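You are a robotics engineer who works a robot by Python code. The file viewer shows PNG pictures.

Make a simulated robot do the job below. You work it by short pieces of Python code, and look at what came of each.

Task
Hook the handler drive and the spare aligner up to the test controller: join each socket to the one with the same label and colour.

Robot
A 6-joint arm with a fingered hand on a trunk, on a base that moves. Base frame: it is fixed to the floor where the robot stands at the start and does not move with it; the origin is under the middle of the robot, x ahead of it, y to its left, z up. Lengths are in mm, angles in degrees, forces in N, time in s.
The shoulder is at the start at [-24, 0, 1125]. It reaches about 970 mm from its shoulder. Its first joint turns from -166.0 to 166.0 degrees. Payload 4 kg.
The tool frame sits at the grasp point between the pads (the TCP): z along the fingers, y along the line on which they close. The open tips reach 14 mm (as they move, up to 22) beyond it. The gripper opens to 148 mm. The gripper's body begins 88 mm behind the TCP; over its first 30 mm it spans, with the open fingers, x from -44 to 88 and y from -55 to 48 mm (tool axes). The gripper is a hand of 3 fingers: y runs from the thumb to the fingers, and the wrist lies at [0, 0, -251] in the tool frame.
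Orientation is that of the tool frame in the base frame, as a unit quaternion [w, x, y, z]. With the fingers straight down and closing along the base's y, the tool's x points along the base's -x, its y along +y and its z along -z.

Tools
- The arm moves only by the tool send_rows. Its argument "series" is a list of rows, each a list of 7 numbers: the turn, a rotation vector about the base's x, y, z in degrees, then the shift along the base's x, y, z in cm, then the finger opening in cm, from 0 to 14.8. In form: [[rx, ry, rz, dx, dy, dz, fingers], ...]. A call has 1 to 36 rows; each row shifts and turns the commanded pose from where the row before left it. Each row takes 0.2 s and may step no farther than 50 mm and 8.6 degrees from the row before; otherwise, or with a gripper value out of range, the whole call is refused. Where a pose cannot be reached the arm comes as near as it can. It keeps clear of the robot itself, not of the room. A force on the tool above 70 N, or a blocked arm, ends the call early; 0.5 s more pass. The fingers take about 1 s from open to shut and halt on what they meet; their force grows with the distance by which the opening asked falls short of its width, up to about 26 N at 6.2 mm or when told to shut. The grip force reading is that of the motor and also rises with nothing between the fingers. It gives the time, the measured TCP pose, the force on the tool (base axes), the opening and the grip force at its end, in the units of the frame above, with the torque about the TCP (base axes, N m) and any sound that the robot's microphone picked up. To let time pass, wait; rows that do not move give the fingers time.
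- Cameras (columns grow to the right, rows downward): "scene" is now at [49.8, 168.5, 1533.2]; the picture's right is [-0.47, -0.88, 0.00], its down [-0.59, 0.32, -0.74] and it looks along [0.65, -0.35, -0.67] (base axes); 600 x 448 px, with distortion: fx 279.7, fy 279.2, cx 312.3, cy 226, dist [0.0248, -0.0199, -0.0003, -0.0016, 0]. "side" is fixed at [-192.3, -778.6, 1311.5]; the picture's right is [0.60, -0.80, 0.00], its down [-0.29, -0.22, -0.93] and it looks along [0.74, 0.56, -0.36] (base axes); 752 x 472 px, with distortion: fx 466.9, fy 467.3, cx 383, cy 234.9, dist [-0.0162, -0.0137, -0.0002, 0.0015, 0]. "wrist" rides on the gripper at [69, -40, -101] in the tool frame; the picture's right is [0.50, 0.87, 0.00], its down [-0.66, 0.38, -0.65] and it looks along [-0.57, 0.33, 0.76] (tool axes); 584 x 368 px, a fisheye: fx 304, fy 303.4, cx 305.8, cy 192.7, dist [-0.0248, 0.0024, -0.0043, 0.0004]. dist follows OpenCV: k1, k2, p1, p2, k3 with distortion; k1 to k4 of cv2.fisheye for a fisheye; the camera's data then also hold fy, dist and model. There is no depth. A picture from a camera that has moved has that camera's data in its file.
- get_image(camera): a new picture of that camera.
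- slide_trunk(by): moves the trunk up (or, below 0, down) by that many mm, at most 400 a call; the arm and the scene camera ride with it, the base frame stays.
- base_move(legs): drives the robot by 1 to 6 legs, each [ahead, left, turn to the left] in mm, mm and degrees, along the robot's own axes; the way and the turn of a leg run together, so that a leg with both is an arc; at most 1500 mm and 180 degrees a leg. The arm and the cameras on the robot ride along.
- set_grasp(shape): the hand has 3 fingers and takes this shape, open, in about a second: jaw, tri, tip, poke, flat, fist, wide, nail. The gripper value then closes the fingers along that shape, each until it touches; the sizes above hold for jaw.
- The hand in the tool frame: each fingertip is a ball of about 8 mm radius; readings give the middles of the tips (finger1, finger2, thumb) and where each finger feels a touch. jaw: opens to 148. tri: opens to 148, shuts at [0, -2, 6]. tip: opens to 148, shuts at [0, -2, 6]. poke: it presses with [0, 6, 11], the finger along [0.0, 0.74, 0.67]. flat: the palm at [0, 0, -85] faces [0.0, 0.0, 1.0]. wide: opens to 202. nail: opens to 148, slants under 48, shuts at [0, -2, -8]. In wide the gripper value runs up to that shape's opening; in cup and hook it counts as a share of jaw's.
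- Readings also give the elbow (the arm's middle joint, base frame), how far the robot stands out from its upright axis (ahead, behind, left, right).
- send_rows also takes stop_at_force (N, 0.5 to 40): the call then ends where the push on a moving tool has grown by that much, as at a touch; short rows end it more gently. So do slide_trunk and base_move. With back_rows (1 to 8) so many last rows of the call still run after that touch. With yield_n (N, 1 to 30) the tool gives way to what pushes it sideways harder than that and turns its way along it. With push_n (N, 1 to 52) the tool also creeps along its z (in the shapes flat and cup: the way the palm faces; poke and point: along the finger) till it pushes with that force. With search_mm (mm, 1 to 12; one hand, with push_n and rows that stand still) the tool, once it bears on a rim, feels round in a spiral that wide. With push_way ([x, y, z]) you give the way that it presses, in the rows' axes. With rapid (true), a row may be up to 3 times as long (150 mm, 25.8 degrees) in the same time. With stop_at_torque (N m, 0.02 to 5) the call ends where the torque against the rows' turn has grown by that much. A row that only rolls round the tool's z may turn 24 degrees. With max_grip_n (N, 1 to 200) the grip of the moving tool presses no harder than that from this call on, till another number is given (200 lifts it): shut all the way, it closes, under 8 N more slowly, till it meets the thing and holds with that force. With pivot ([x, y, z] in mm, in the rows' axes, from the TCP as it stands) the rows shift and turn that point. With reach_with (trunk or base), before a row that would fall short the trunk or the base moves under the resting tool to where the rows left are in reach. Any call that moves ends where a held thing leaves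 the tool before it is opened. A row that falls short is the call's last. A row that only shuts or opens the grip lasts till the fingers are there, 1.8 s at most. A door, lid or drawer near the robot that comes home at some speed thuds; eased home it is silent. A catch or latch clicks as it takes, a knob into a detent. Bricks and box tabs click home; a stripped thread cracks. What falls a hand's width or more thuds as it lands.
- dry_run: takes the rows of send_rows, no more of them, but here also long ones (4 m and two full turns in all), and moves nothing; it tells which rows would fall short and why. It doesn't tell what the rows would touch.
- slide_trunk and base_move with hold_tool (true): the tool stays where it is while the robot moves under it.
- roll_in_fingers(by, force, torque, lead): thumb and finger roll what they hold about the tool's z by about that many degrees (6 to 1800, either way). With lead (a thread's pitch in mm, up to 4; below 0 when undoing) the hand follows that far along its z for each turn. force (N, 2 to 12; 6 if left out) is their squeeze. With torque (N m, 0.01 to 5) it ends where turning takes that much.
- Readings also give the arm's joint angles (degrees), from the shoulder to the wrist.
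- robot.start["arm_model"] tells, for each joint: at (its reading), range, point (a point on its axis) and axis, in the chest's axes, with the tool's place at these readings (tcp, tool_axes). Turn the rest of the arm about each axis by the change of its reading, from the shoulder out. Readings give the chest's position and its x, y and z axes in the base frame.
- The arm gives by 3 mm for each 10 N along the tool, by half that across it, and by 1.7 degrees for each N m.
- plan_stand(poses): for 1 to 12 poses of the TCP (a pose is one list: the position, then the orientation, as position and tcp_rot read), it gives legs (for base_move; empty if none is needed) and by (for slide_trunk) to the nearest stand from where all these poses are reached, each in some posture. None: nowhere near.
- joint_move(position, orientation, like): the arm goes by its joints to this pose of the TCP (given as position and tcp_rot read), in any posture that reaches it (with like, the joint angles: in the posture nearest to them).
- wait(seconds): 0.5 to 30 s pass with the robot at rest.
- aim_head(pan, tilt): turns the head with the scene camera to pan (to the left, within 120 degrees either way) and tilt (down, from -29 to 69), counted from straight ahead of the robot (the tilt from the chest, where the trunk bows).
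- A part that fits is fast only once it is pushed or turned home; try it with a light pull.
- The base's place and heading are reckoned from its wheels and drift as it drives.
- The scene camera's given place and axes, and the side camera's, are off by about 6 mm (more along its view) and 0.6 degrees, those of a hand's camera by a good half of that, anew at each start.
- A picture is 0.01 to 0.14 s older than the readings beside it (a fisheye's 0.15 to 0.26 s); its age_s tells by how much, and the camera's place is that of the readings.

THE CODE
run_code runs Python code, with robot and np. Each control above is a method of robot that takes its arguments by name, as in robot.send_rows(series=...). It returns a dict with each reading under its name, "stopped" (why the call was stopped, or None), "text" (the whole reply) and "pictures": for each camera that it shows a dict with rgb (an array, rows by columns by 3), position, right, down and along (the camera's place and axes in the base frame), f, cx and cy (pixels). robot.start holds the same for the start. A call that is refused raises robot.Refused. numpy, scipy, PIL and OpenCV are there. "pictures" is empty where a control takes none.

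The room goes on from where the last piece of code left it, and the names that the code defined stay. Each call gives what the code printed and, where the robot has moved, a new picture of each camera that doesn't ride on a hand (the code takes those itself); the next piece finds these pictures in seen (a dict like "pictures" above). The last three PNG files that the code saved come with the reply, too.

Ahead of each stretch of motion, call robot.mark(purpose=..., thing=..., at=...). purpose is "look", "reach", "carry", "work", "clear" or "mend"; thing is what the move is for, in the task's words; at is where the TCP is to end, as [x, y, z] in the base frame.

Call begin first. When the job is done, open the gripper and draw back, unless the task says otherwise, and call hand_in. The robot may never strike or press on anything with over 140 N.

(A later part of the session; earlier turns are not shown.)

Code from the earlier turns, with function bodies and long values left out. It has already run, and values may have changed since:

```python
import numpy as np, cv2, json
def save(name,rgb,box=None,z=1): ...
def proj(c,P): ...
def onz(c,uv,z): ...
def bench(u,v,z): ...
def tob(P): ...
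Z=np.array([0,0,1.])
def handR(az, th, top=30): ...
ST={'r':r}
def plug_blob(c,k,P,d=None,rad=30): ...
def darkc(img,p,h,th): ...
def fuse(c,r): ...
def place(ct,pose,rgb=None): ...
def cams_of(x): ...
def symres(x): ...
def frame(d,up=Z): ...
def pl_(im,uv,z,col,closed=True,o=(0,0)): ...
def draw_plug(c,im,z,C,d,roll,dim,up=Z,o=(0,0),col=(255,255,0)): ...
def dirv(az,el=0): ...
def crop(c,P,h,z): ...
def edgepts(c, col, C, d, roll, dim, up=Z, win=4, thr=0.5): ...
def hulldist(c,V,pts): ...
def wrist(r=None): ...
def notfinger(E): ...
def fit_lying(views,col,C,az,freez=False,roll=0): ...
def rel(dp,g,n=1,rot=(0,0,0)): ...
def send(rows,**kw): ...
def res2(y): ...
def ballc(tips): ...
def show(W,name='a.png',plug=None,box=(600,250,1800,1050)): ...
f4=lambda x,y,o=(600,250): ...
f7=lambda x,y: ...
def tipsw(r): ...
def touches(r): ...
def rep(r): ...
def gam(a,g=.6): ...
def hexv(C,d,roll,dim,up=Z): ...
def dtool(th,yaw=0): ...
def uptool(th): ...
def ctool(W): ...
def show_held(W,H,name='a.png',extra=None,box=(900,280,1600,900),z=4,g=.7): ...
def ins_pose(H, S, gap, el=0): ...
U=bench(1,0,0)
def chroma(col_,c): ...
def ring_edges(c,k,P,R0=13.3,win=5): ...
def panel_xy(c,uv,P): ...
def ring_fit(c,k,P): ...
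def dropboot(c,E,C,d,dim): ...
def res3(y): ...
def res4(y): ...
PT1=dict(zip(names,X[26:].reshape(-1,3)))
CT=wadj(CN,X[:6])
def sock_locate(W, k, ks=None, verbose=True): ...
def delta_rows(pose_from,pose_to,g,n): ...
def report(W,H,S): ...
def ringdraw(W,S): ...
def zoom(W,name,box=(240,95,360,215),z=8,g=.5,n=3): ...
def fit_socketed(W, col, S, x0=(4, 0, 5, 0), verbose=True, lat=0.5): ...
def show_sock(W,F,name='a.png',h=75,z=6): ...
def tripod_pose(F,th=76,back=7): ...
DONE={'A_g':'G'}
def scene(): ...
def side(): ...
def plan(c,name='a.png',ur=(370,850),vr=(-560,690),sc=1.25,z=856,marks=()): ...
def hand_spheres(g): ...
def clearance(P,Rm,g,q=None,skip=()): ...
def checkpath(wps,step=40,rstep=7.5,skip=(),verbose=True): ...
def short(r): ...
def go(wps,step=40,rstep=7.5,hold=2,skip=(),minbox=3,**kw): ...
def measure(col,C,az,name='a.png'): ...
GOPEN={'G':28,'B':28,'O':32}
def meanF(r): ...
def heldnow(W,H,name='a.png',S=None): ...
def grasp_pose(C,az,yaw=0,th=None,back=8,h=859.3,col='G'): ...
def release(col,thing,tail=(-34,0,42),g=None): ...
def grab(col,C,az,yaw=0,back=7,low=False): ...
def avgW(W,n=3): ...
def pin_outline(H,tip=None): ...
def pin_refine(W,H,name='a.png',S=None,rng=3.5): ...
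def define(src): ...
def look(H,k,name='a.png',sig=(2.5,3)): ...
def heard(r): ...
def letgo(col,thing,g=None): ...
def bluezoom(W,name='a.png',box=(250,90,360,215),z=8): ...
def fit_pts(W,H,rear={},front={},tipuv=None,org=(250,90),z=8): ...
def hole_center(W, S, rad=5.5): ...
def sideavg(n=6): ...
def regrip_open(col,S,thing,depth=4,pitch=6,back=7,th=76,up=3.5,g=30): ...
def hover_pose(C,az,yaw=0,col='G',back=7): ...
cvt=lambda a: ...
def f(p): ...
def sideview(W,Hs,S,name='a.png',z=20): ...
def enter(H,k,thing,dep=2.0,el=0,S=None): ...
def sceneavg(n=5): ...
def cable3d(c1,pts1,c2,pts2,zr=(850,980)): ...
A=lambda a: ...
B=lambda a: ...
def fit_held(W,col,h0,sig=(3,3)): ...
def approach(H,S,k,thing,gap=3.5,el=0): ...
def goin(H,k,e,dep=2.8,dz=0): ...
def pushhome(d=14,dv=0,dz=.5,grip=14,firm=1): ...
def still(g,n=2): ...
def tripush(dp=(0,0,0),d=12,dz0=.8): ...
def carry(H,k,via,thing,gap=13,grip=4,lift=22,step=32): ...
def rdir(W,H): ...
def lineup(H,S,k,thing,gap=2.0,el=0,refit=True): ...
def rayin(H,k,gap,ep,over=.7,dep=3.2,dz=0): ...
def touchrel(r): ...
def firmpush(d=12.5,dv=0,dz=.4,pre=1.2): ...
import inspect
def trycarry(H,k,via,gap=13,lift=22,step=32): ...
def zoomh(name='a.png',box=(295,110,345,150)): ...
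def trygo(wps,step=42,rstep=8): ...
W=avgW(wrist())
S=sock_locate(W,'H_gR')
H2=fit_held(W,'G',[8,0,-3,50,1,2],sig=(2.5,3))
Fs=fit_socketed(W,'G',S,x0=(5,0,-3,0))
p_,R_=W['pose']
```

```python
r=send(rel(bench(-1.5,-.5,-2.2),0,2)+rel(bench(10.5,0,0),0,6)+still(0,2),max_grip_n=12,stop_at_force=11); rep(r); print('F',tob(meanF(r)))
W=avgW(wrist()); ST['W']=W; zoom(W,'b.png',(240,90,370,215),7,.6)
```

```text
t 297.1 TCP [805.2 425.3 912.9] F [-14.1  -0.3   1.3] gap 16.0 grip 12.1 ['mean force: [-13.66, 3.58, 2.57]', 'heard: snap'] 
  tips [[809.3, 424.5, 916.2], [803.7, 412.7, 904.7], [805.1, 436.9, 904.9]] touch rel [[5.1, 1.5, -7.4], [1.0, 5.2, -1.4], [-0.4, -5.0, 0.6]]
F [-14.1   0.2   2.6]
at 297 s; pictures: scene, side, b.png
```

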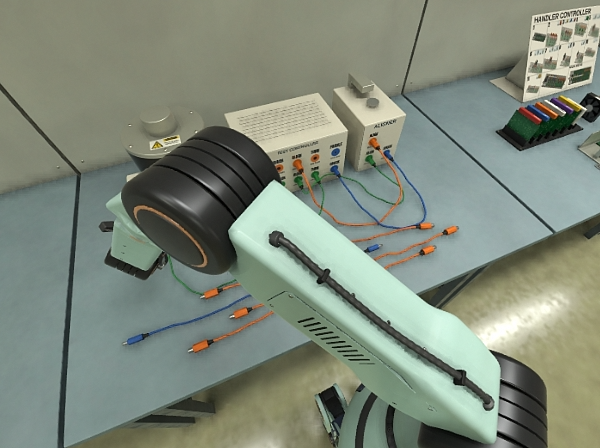

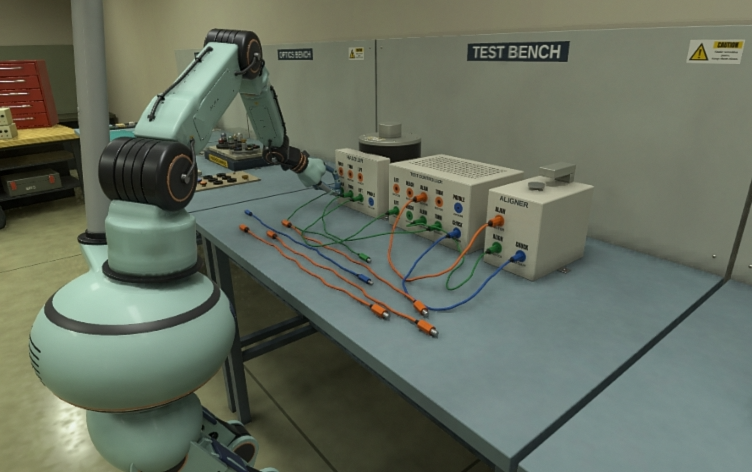

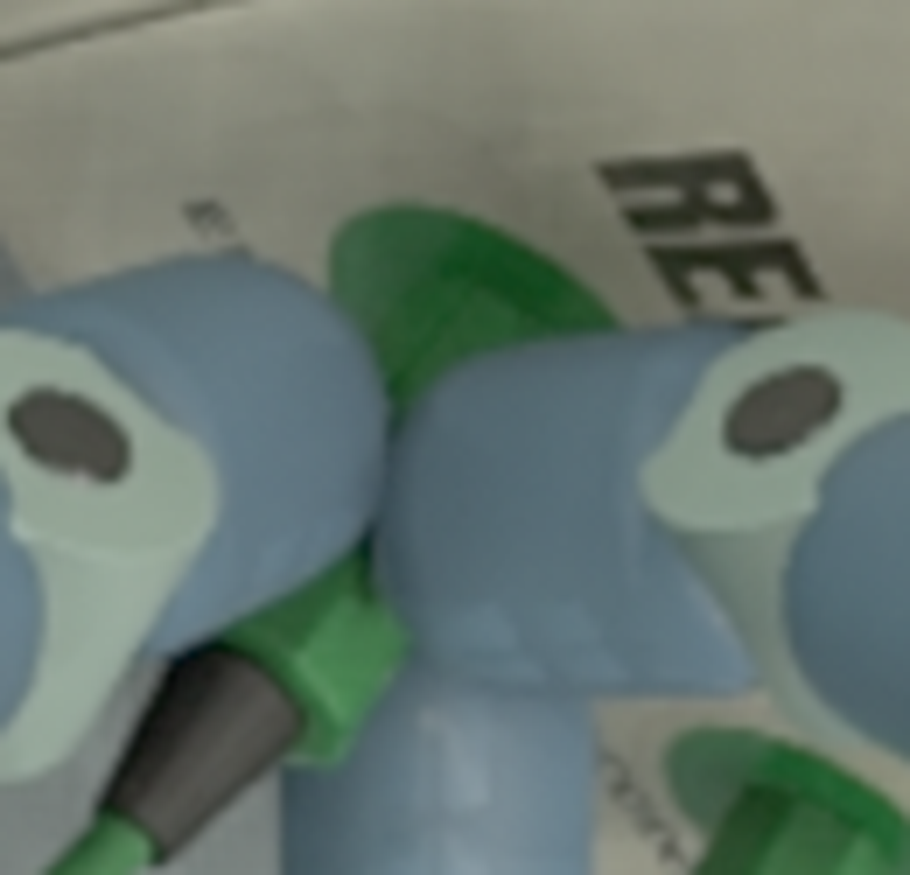

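```python
DONE['H_gR']='G'
s=sideavg(); P0=onz(s,(365,258.5),857.4)[0]; print(tob(P0))
p,res,n=fit_lying([s],'G',P0,-95); print(tob(p[:3]),p[3],res,n); C,az=p[:3],p[3]
plan(s,'a.png',(480,800),(-200,440),2.2,marks=[(C,az)]); save('b.png',cv2.resize(s['rgb'][170:320,260:460],None,fx=6,fy=6,interpolation=cv2.INTER_CUBIC))
```

```text
[611.   11.  857.4]
[616.5  16.7 857.4] -82.0637389892249 0.2039132109264017 [12]
at 297 s; pictures: a.png, b.png
```

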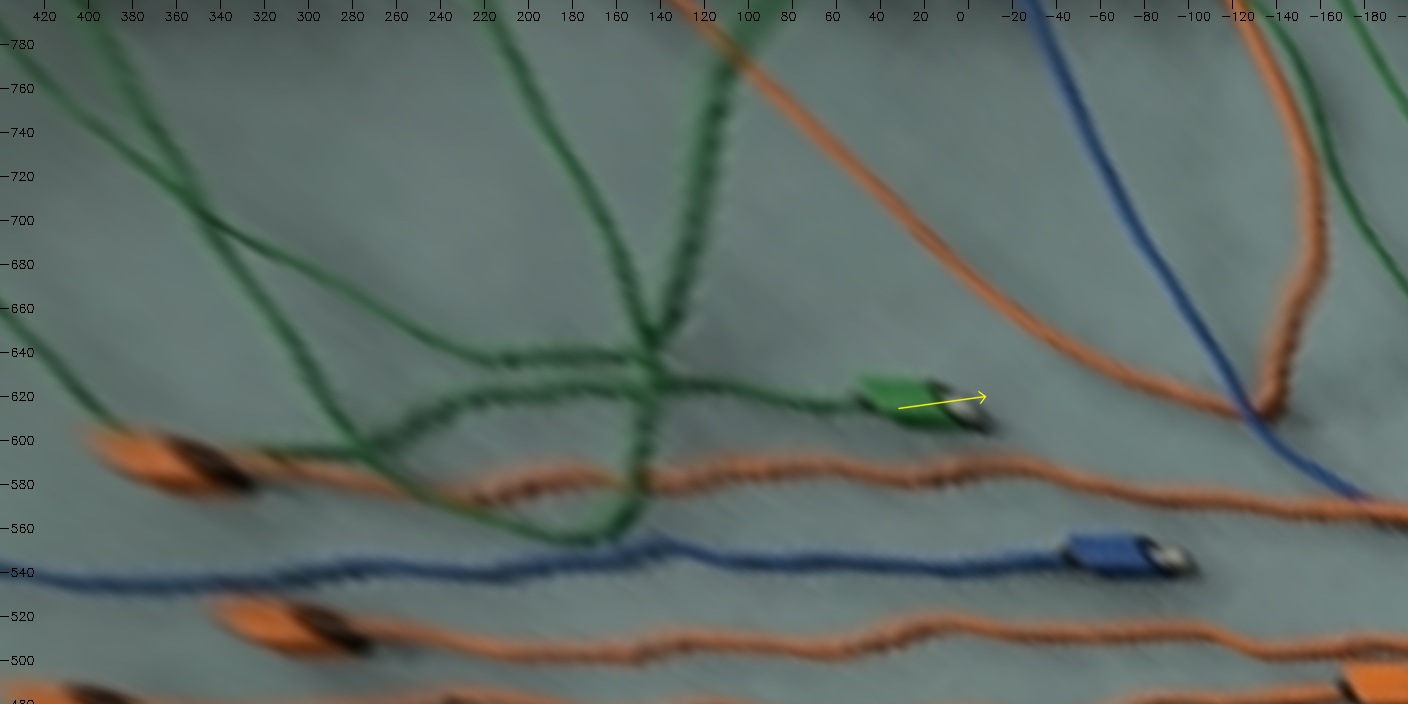

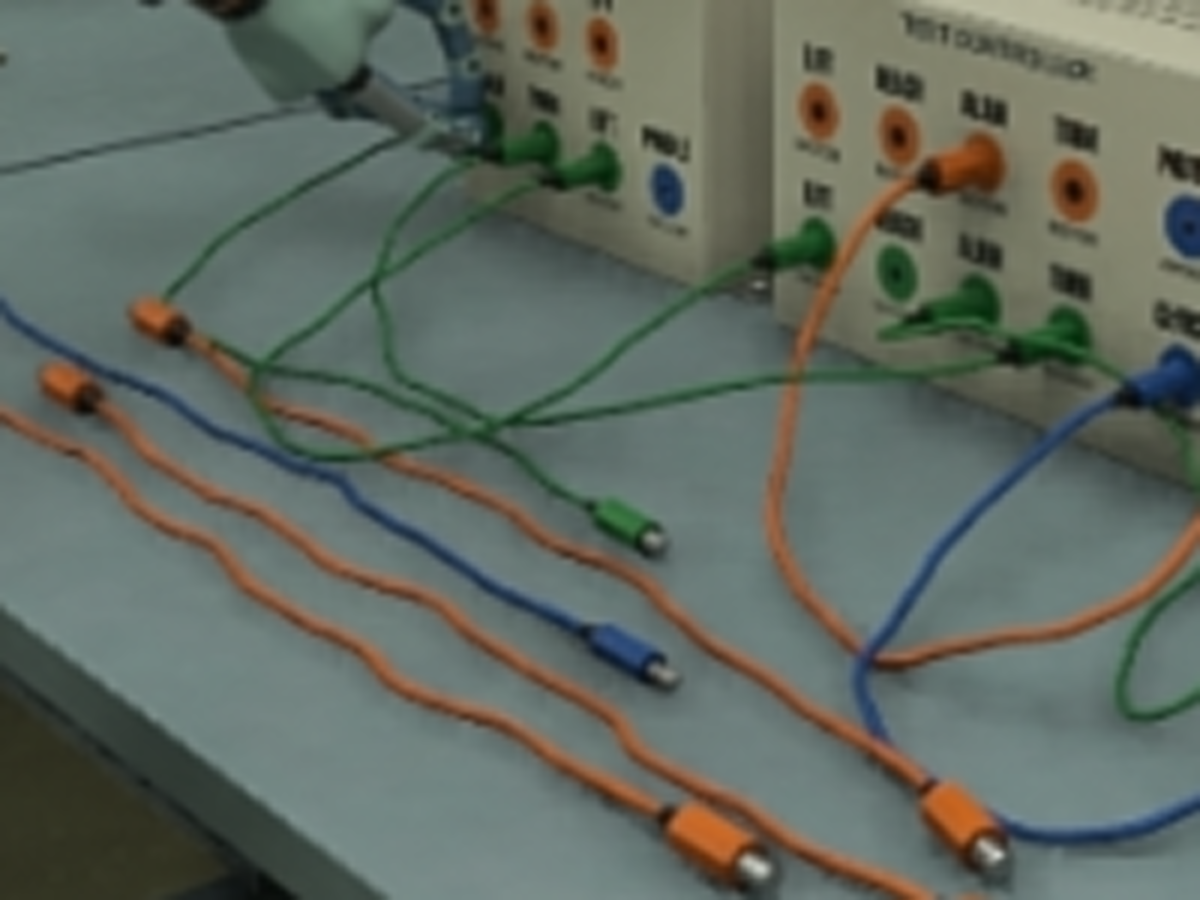

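```python
r=letgo('G','green REACH plug at the handler'); rep(r)
C=bench(616,18,857.4); az=-88
ph,Rh=hover_pose(C,az,0,'G'); g=28
robot.mark(purpose='reach',thing='other plug of the green REACH lead',at=[float(a) for a in grasp_pose(C,az,0,back=7)[0]])
wps=[(bench(748,412,945),handR(-3,55),g),(bench(685,290,980),handR(-36,55),g),(bench(628,115,945),handR(-80,55),g),(ph,Rh,g)]
if trygo(wps):
    r=go(wps,step=42,rstep=8); C2,az2=measure('G',C,az); save('c.png',ST['W']['rgb'],None,2)
    c=sceneavg(); plan(c,'b.png')
```

```text
t 298.4 TCP [786.7 423.7 913.3] F [ 0.1  0.  -0.6] gap 28.7 grip 0.0 [] 
  tips [[803.1, 423.8, 927.5], [783.4, 404.9, 900.4], [784.2, 441.9, 902.3]] touch rel [None, None, None]
True every row is in reach
fingertips at the last pose, as now be
15 rows {'box': (30.7, 'row', 0, np.int64(0)), 'table': (14.4, 'row', 14, np.int64(10)), 'plug': (15.8, 'row', 0, np.int64(20), 'H_gR')} J4 75.0 123.0 J5 -40.0 J6 15.0 41.0 maxstep 8.0
t 301.9 TCP [614.2  45.7 885.9] F [-0.1 -0.5 -1.3] gap 28.3 grip 0.1 ['mean force: [0.32, -0.34, -0.36]'] 
plug [616.7  24.6 857.4] -92.2 moved [ 0.7  6.6 -0. ] n 85 res 0.13
at 302 s; pictures: scene, side, a.png, c.png, b.png
```

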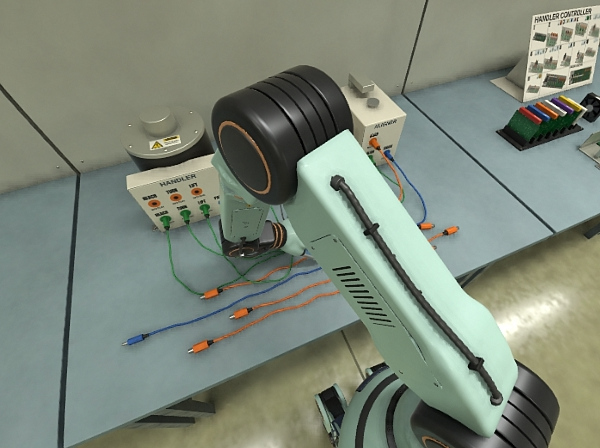

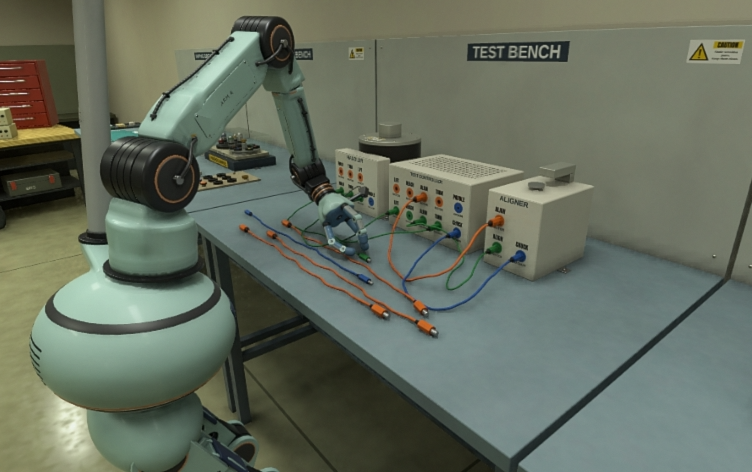

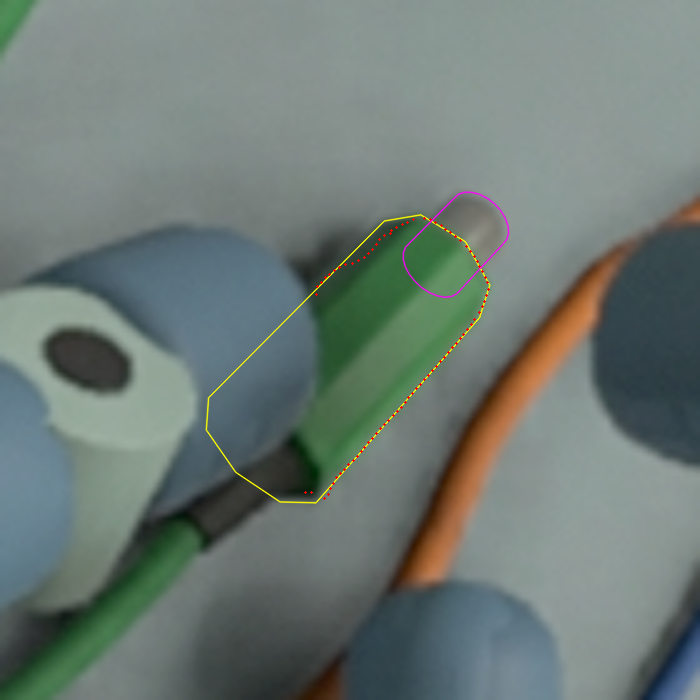

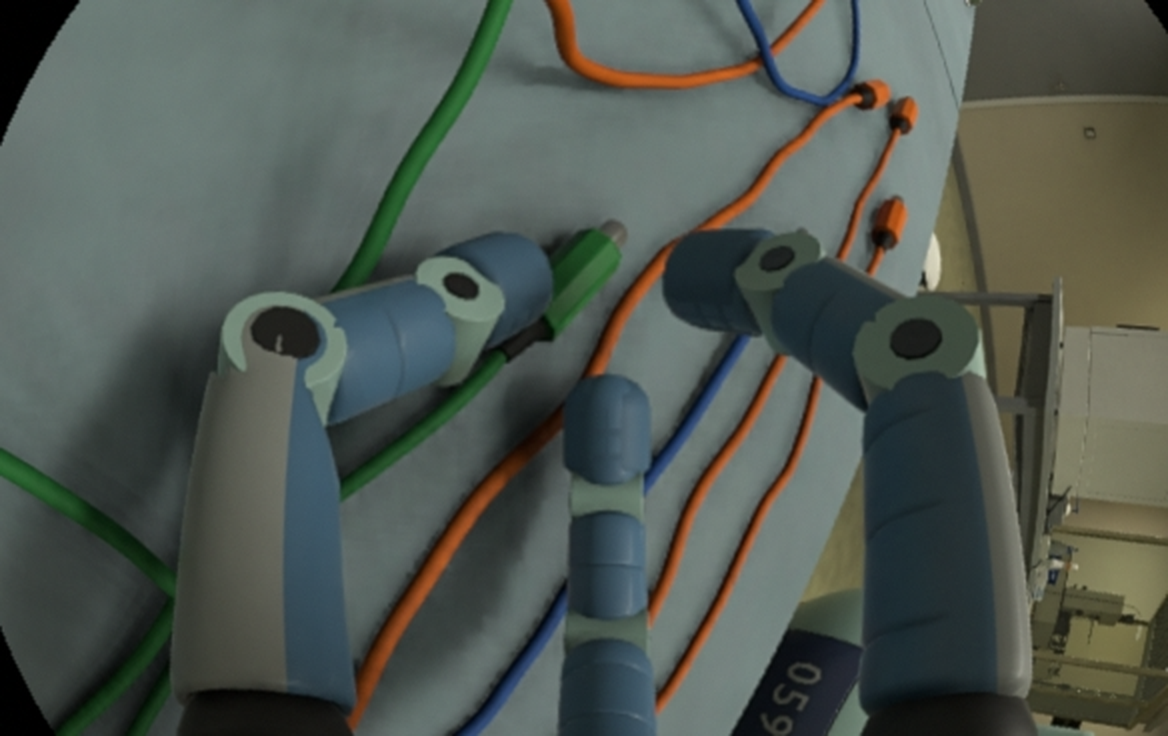

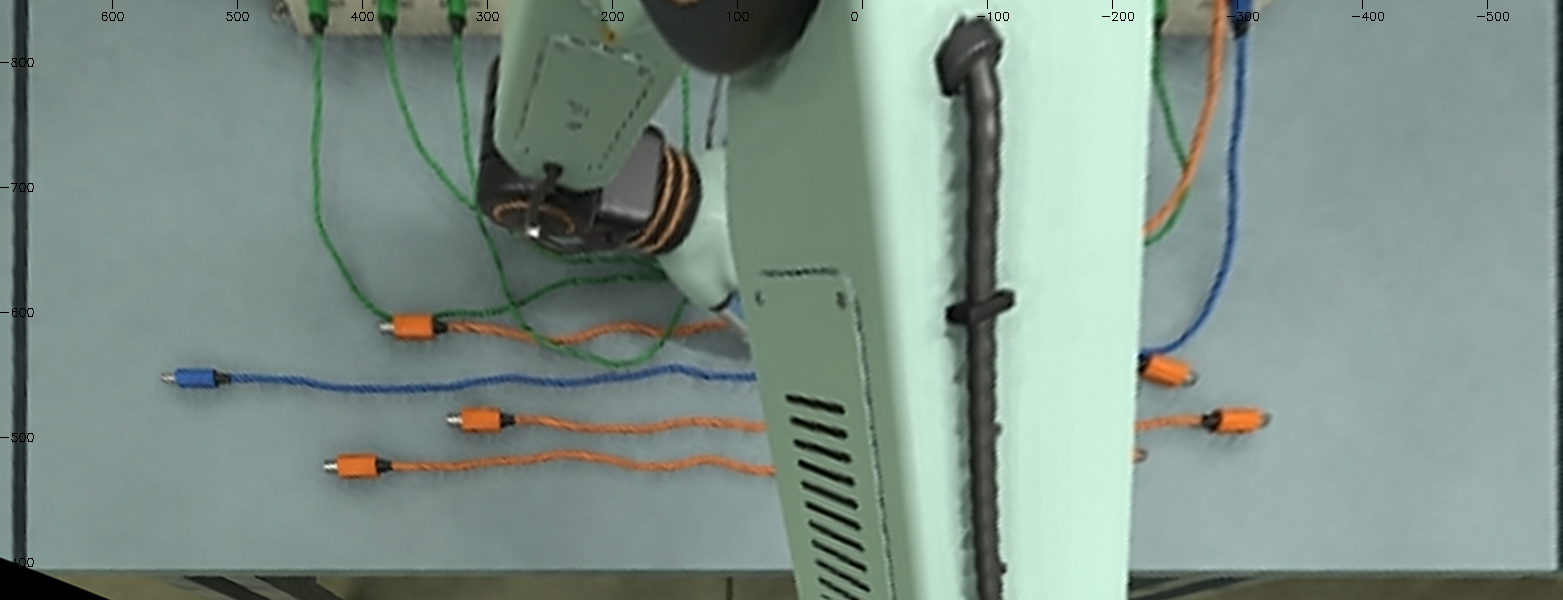

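```python
define('''
def footprint(W,col,C,az,yaw=0,g=None,name='a.png',th=None,back=7,zc=853.5):
    g=g or GOPEN[col]; b=tob(C); ur=(b[0]-70,b[0]+70); vr=(b[1]-90,b[1]+90); sc=6
    us=np.arange(ur[1],ur[0],-1/sc); vs=np.arange(vr[1],vr[0],-1/sc); Vv,Uu=np.meshgrid(vs,us)
    uv=proj(W,bench(Uu.ravel(),Vv.ravel(),np.full(Uu.size,zc)).T).astype(np.float32)
    im=cv2.remap(W['rgb'],uv[:,0].reshape(Uu.shape),uv[:,1].reshape(Uu.shape),cv2.INTER_CUBIC)
    pg,Rg=grasp_pose(C,az,yaw,th=th,col=col,back=back); hs=hand_spheres(g); Bc=tob(hs[:,:3]@Rg.T+pg)
    for q,rad in zip(Bc,hs[:,3]):
        h=q[2]-zc
        if h<rad+3: rr=np.sqrt((rad+3)**2-h*h); cv2.circle(im,(int((vr[1]-q[1])*sc),int((ur[1]-q[0])*sc)),int(rr*sc),(255,255,0),1,cv2.LINE_AA)
    for v in range(int(np.ceil(vr[0]/20))*20,int(vr[1]),20): x=int((vr[1]-v)*sc); cv2.putText(im,str(v),(x-12,20),0,.45,(0,0,0),1)
    for u in range(int(np.ceil(ur[0]/20))*20,int(ur[1]),20): y=int((ur[1]-u)*sc); cv2.putText(im,str(u),(4,y+4),0,.45,(0,0,0),1)
    save(name,im)
''')
az2=(az2+180)%360-180
footprint(ST['W'],'G',C2,az2,0,g=28); footprint(ST['W'],'G',C2,az2,0,g=22,name='b.png')
```

```text
at 302 s; pictures: a.png, b.png
```

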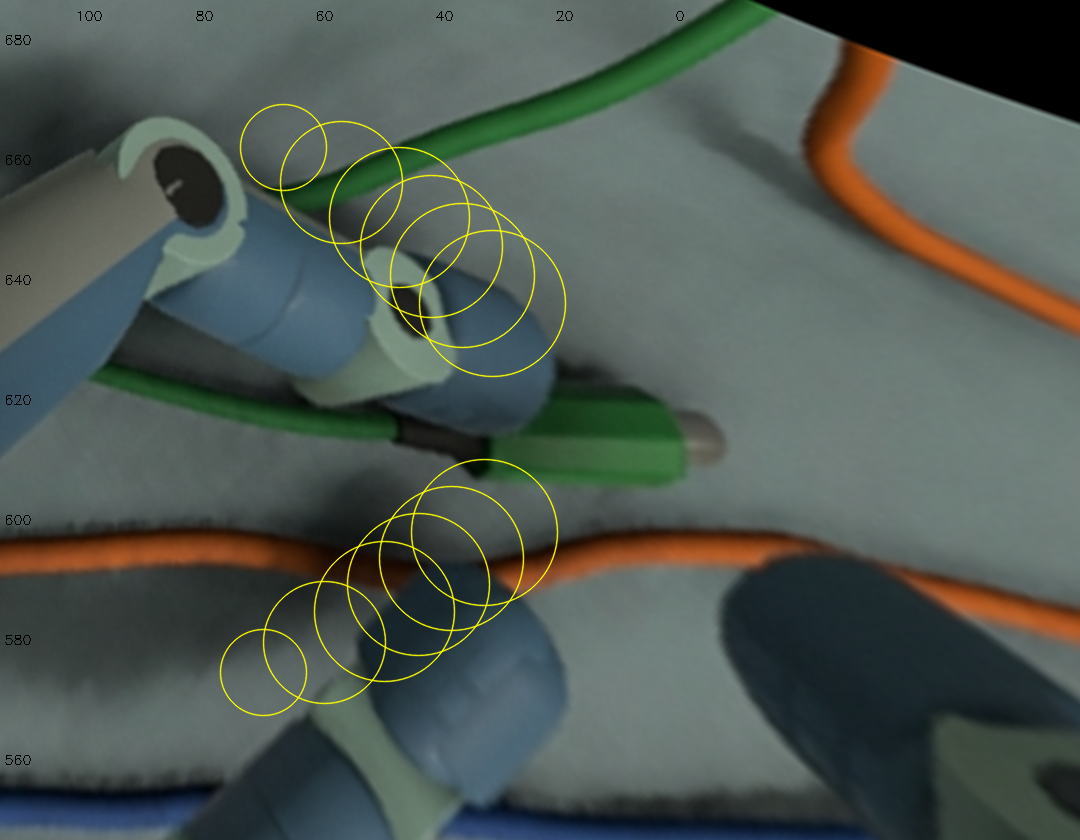

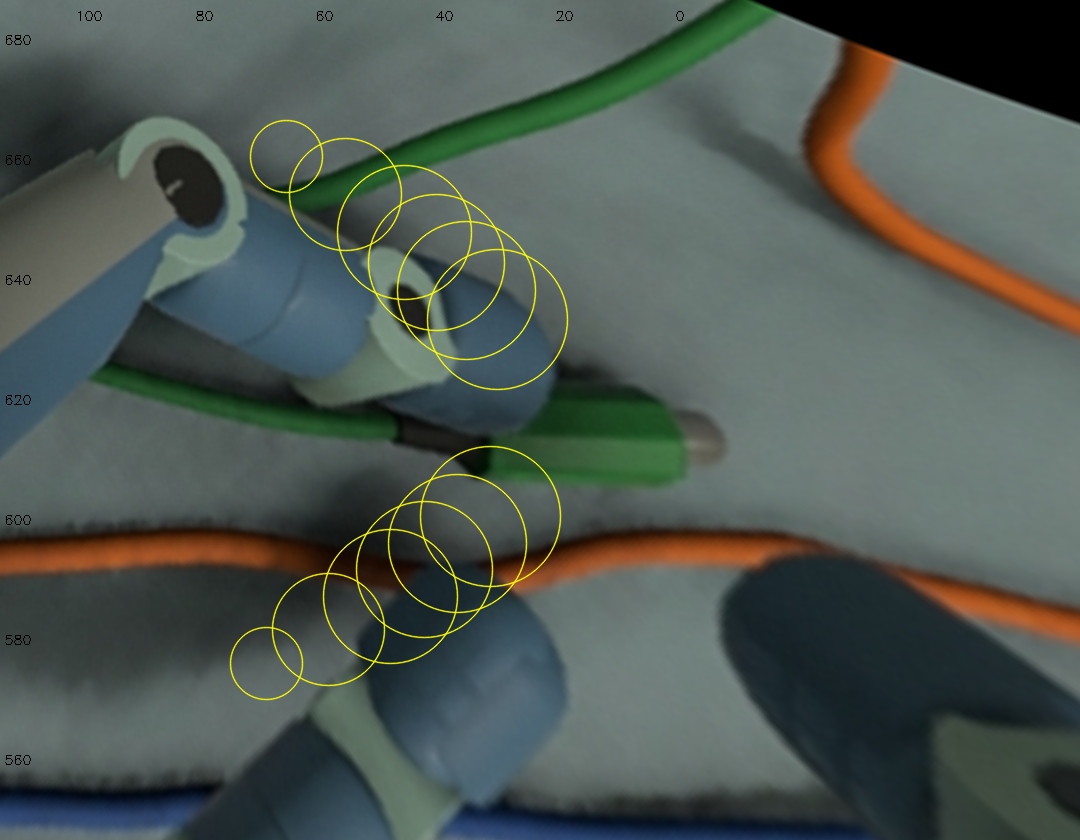

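```python
TH=46; GOPEN['G']=24
try:
    H=grab('G',C2,az2,0,back=7,pre=4.5)
finally:
    TH=55; GOPEN['G']=28
```

```text
t 303.5 TCP [619.3  30.4 870. ] F [ 1.2 -2.2  6.9] gap 24.0 grip 0.0 ['mean force: [0.67, -2.49, 6.28]'] 
  tips [[618.1, 13.4, 880.8], [600.9, 33.4, 859.3], [634.7, 32.4, 860.2]] touch rel [None, None, [-0.4, -2.4, -10.0]]
t 304.7 TCP [618.7  31.9 867.5] F [2.  1.8 3.2] gap 12.7 grip 2.6 ['mean force: [1.29, 0.71, 3.61]'] 
  tips [[617.3, 23.0, 871.1], [604.8, 31.7, 858.5], [629.7, 32.4, 859.4]] touch rel [None, [5.6, -0.0, 0.7], [-3.5, -1.7, -5.1]]
held [ 9.7  0.  -2.1 50.6 -1.8  3. ] n 46 res [0.5 0.6 0.5]
at 305 s; pictures: scene, side, a.png, c.png
```

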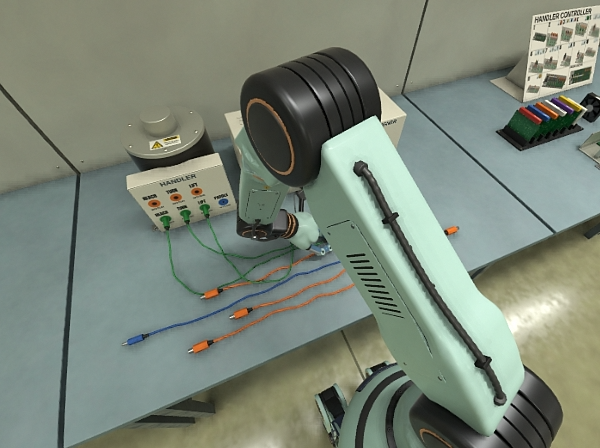

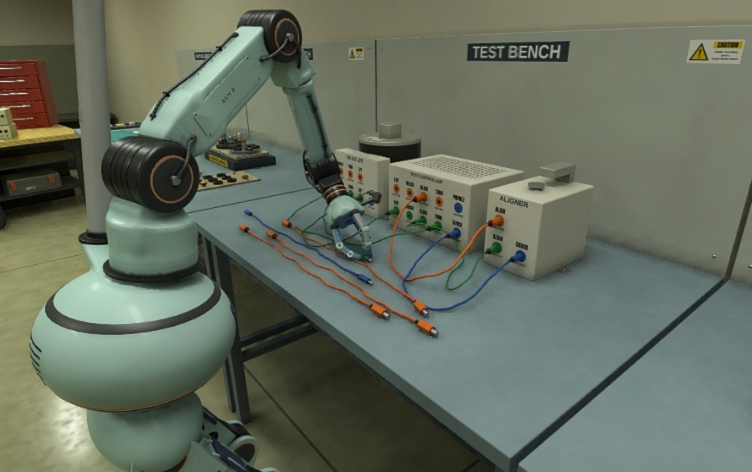

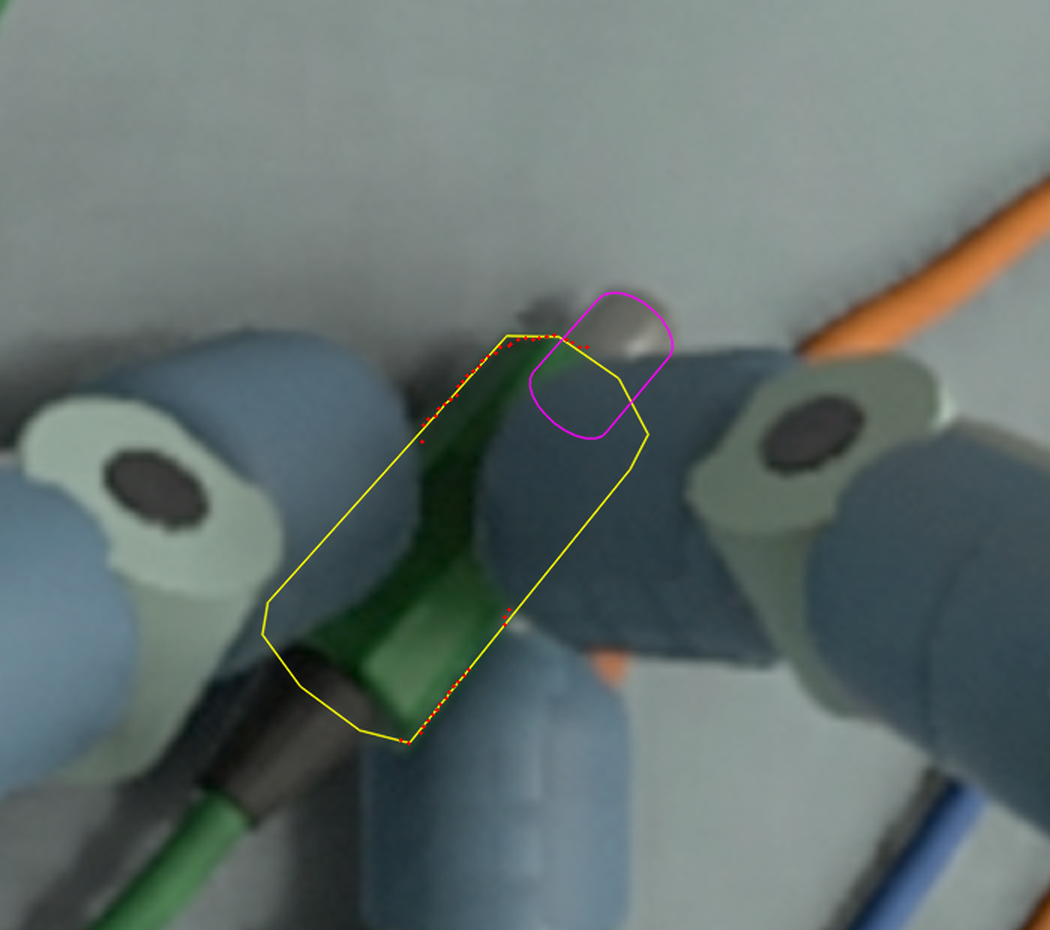

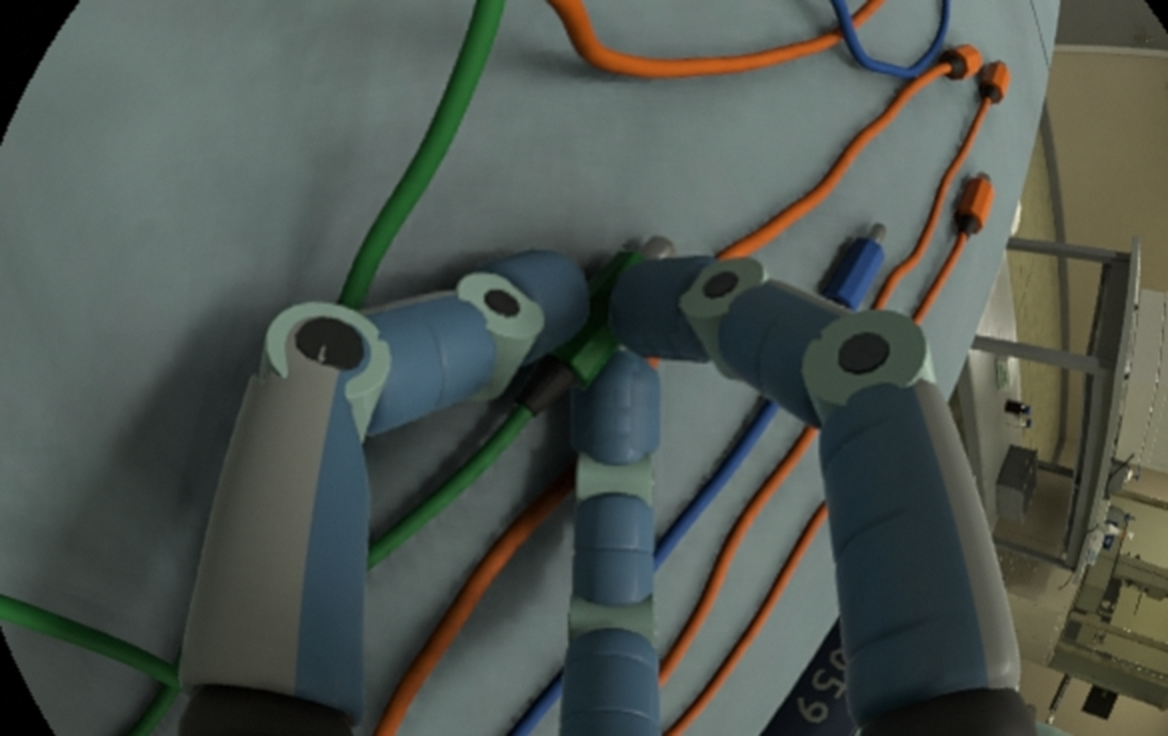

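```python
define('''
def leanup(deg,g,dz=1.5,n=2,**kw):
    r=ST['r']; p0,R0=toolof(r); T=np.array(r['fingertips']); piv=p0+R0@((T[1]+T[2])/2); zt=R0[:,2]; ax=np.cross(zt,Z); ax/=np.linalg.norm(ax)
    Rr=Rot.from_rotvec(ax*np.radians(deg)).as_matrix(); p1=piv+Rr@(p0-piv)+Z*dz
    r=send(delta_rows((p0,R0),(p1,Rr@R0),g,n)+still(g,1),**kw); rep(r); print('lean',np.degrees(np.arccos(-toolof(r)[1][2,2])).round(1)); return r
''')
robot.mark(purpose='carry',thing='green REACH plug to the controller',at=[float(a) for a in PT1['C_gR']-U*30+Z*12])
r=leanup(8,7,dz=1.5,max_grip_n=3); W=wrist(); H=fit_held(W,'G',[9.5,0,-2.3,54,0,0],sig=(2,6)); show_held(W,H,'a.png')
via=[(bench(620,14,925),handR(-88,55)),(bench(645,30,985),handR(-62,55)),(bench(705,88,960),handR(-18,55))]
print(trycarry(H,'C_gR',via,lift=18))
```

```text
t 305.5 TCP [617.7  32.1 868.9] F [0.8 1.1 2.6] gap 12.6 grip 2.7 [] 
  tips [[616.4, 23.9, 873.7], [604.7, 30.4, 862.3], [629.8, 31.0, 859.5]] touch rel [None, [4.4, 0.3, -1.7], [-5.8, 0.5, 0.1]]
lean 53.5
held [ 8.4  1.6 -0.3 53.5 -2.8 -7.5] n 44 res [0.6 0.5 0.6]
17 rows {'box': (26.6, 'row', 16, np.int64(0)), 'table': (17.7, 'row', 0, np.int64(20)), 'plug': (22.3, 'row', 16, np.int64(13), 'C_gA')} J4 2.0 124.0 J5 -40.0 J6 32.0 59.0 maxstep 13.0
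True every row is in reach
fingertips at the last pose, as now bent (base frame): [[787.0, -97.0, 914.0], [778.0, -108.0, 901
True
at 305 s; pictures: scene, side, a.png
```

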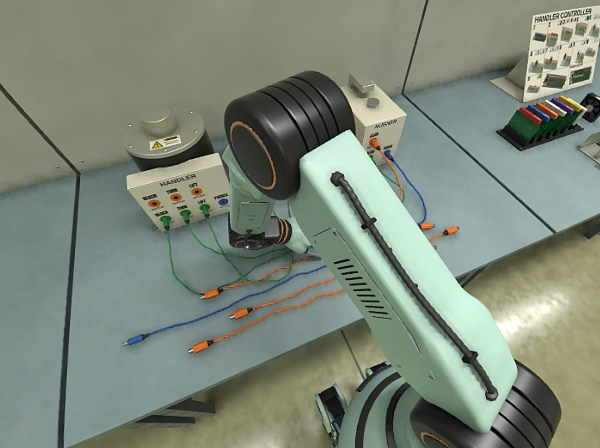

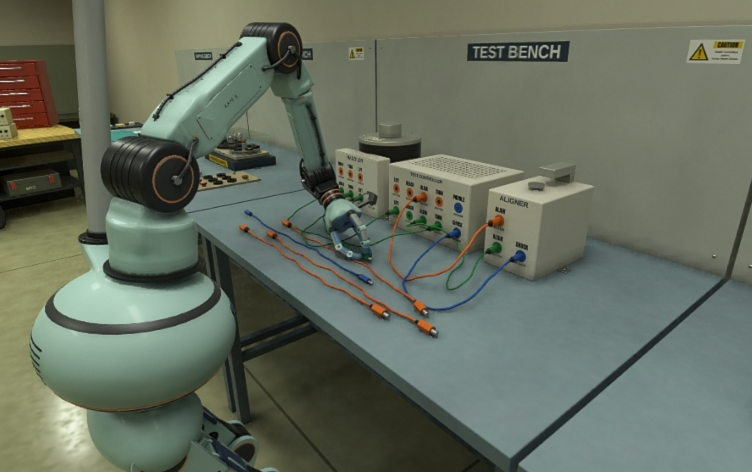

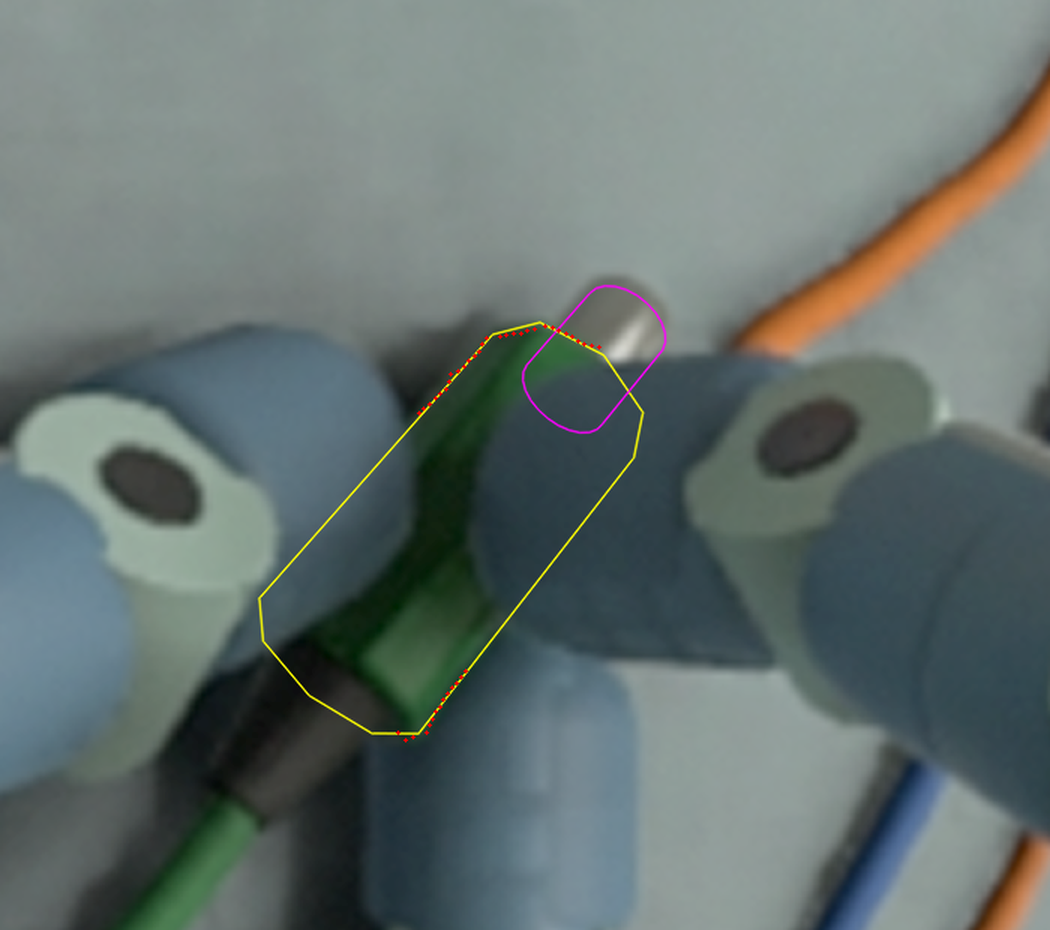

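```python
H=fit_held(W,'G',[9.5,0,-1.5,50,0,0],sig=(1,1.5))
H,S=carry(H,'C_gR',via,'green REACH plug to the controller',gap=13,grip=4,lift=18,step=32)
```

```text
held [  9.2   0.2  -2.3  50.    0.  -10.4] n 43 res [0.6 0.5 0.5]
17 rows {'box': (26.6, 'row', 16, np.int64(0)), 'table': (17.4, 'row', 0, np.int64(20)), 'plug': (23.3, 'row', 16, np.int64(23), 'C_gL')} J4 9.0 124.0 J5 -33.0 J6 32.0 56.0 maxstep 12.0
t 309.4 TCP [780.5  95.5 909.4] F [-0.2  0.6  0.2] gap 10.4 grip 3.0 ['mean force: [0.34, 0.21, 0.16]'] 
  tips [[789.4, 96.0, 912.9], [782.4, 82.6, 902.7], [780.6, 107.7, 900.0]] touch rel [None, [0.0, 4.6, -2.2], [-0.2, -6.3, -0.7]]
rings [('C_oR', 60), ('C_oA', 46), ('C_gL', 23), ('C_gR', 48)] shift [-0.1  1.3  1.4] socket [826.7  96.1 899.4]
held [ 9.6  0.2 -3.1 49.6  0.6 -3.2] n 48 res [0.4 0.4 0.4]
tip-socket [-12.   -0.8  -0.5] axis [57.3  0.5  0.7]
pin shift px -0.25 -0.5 score 3.47
tip-socket [-12.   -0.6  -0.6] axis [57.3  0.5  0.7]
at 309 s; pictures: scene, side, a.png, c.png, b.png
```

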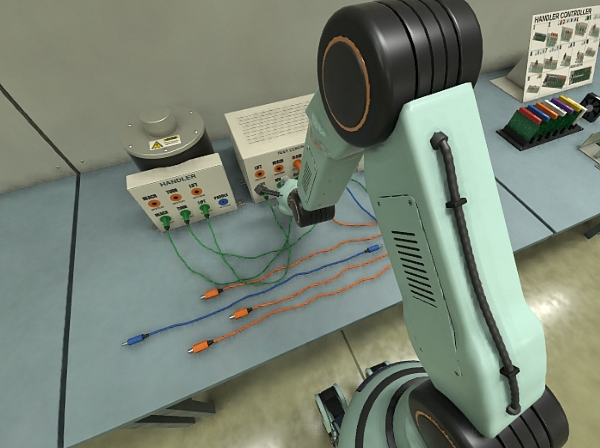

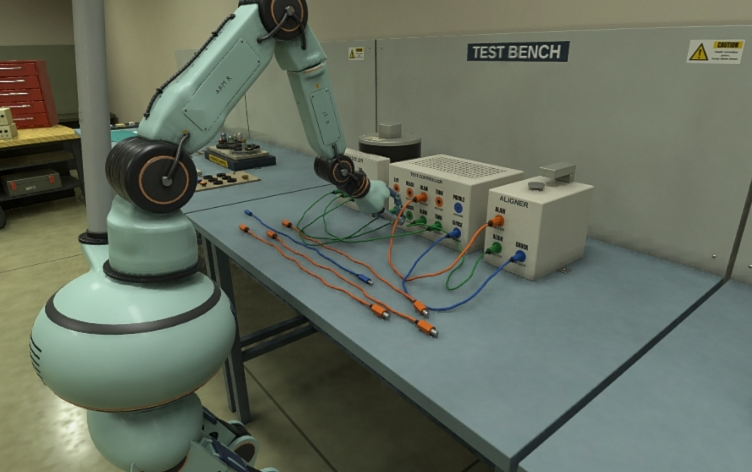

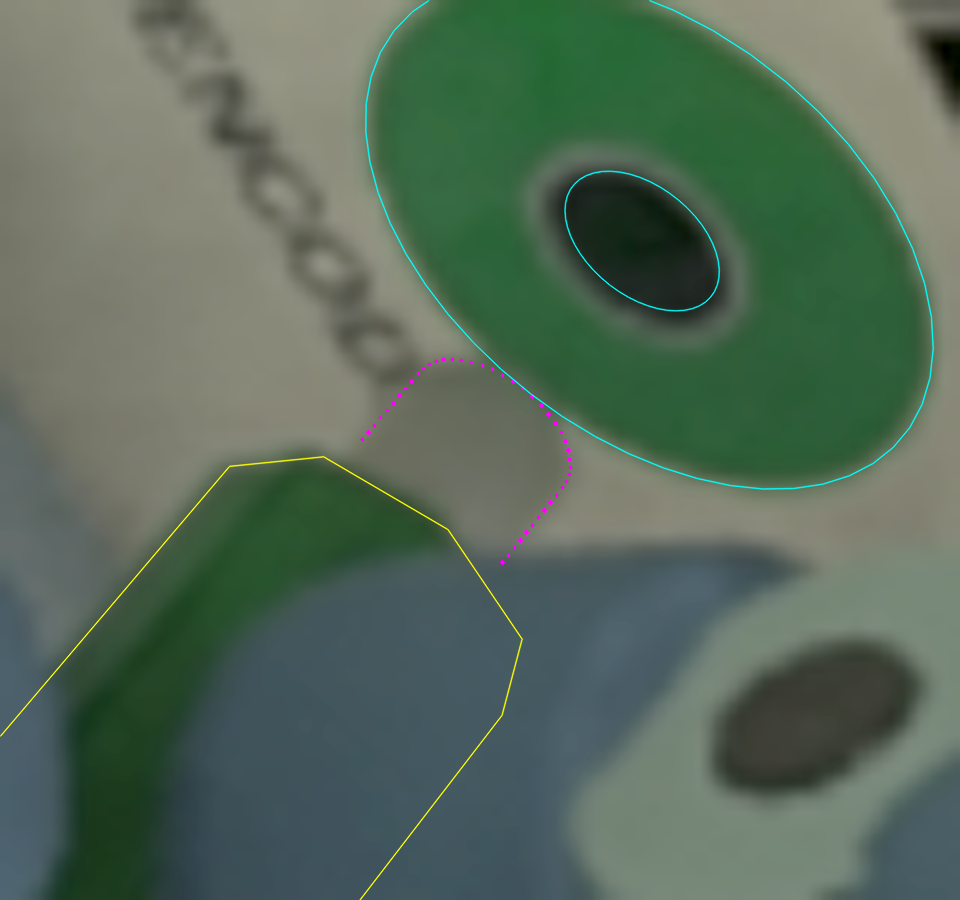

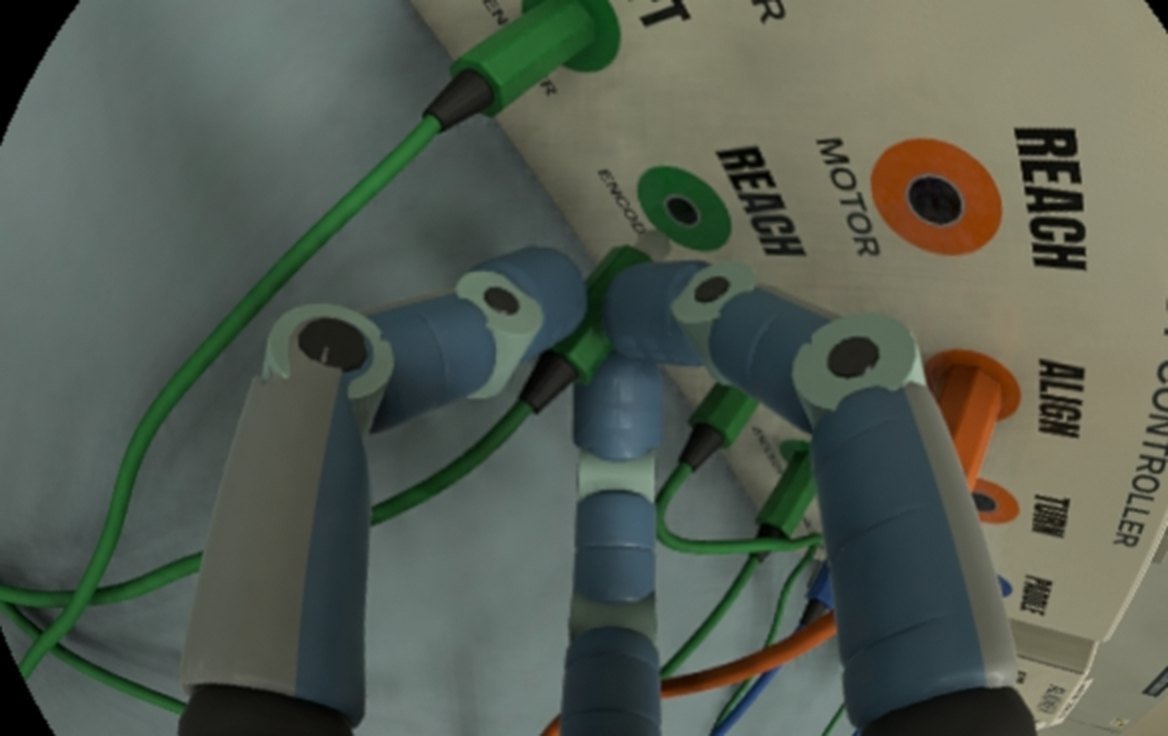

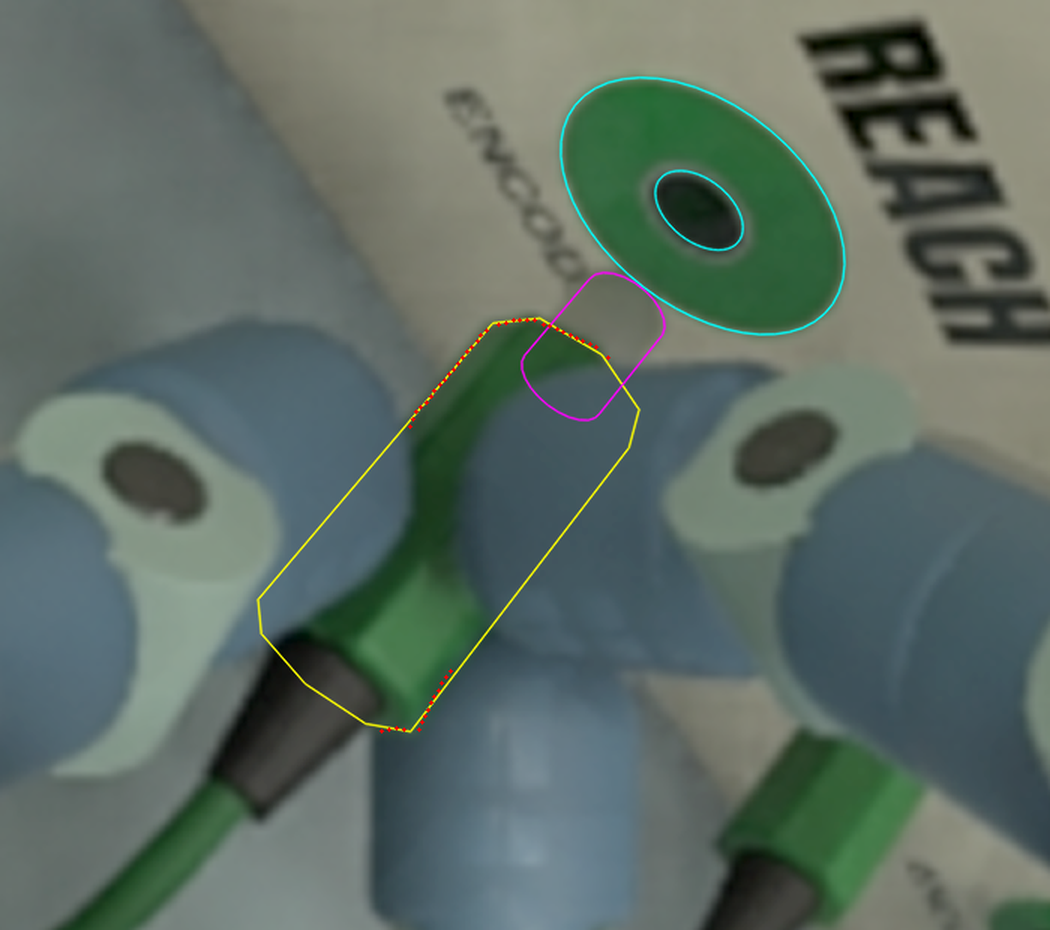

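```python
H1=dict(H)
H,S,e=approach(H,S,'C_gR','green REACH plug into the controller',gap=4.0)
print(proj(CT,H1['tip']),proj(CT,H['tip0']),proj(CT,H['tip']),proj(ST['W'],S)); c_=proj(ST['W'],S)[0].astype(int); zoomh('b.png',(c_[0]-28,c_[1]-18,c_[0]+22,c_[1]+22))
```

```text
t 310.3 TCP [786.3  98.1 913.3] F [-0.2  0.6  0.1] gap 10.4 grip 3.2 ['mean force: [-0.07, -0.05, -0.44]'] 
  tips [[794.8, 98.8, 917.4], [788.0, 85.2, 906.5], [786.5, 110.2, 903.9]] touch rel [None, [-0.1, 5.1, -2.4], [-0.1, -5.6, 0.7]]
rings [('C_oR', 60), ('C_oA', 31), ('C_gL', 27), ('C_gR', 24)] shift [-1.1  1.6  1.7] socket [825.7  96.5 899.8]
held [ 9.9  0.1 -3.  49.6  0.7  4. ] n 46 res [0.4 0.5 0.4]
tip-socket [-4.2  1.5  2.2] axis [57.3  0.3 -0.1]
pin shift px 0.75 -0.5 score 3.41
tip-socket [-3.9  1.6  2.5] axis [57.3  0.3 -0.1]
err [-3.2  1.   1.7]
[[328.4 120.3]] [[329.3 120.5]] [[330.1 120. ]] [[332.  117.6]]
at 310 s; pictures: scene, side, a.png, b.png
```

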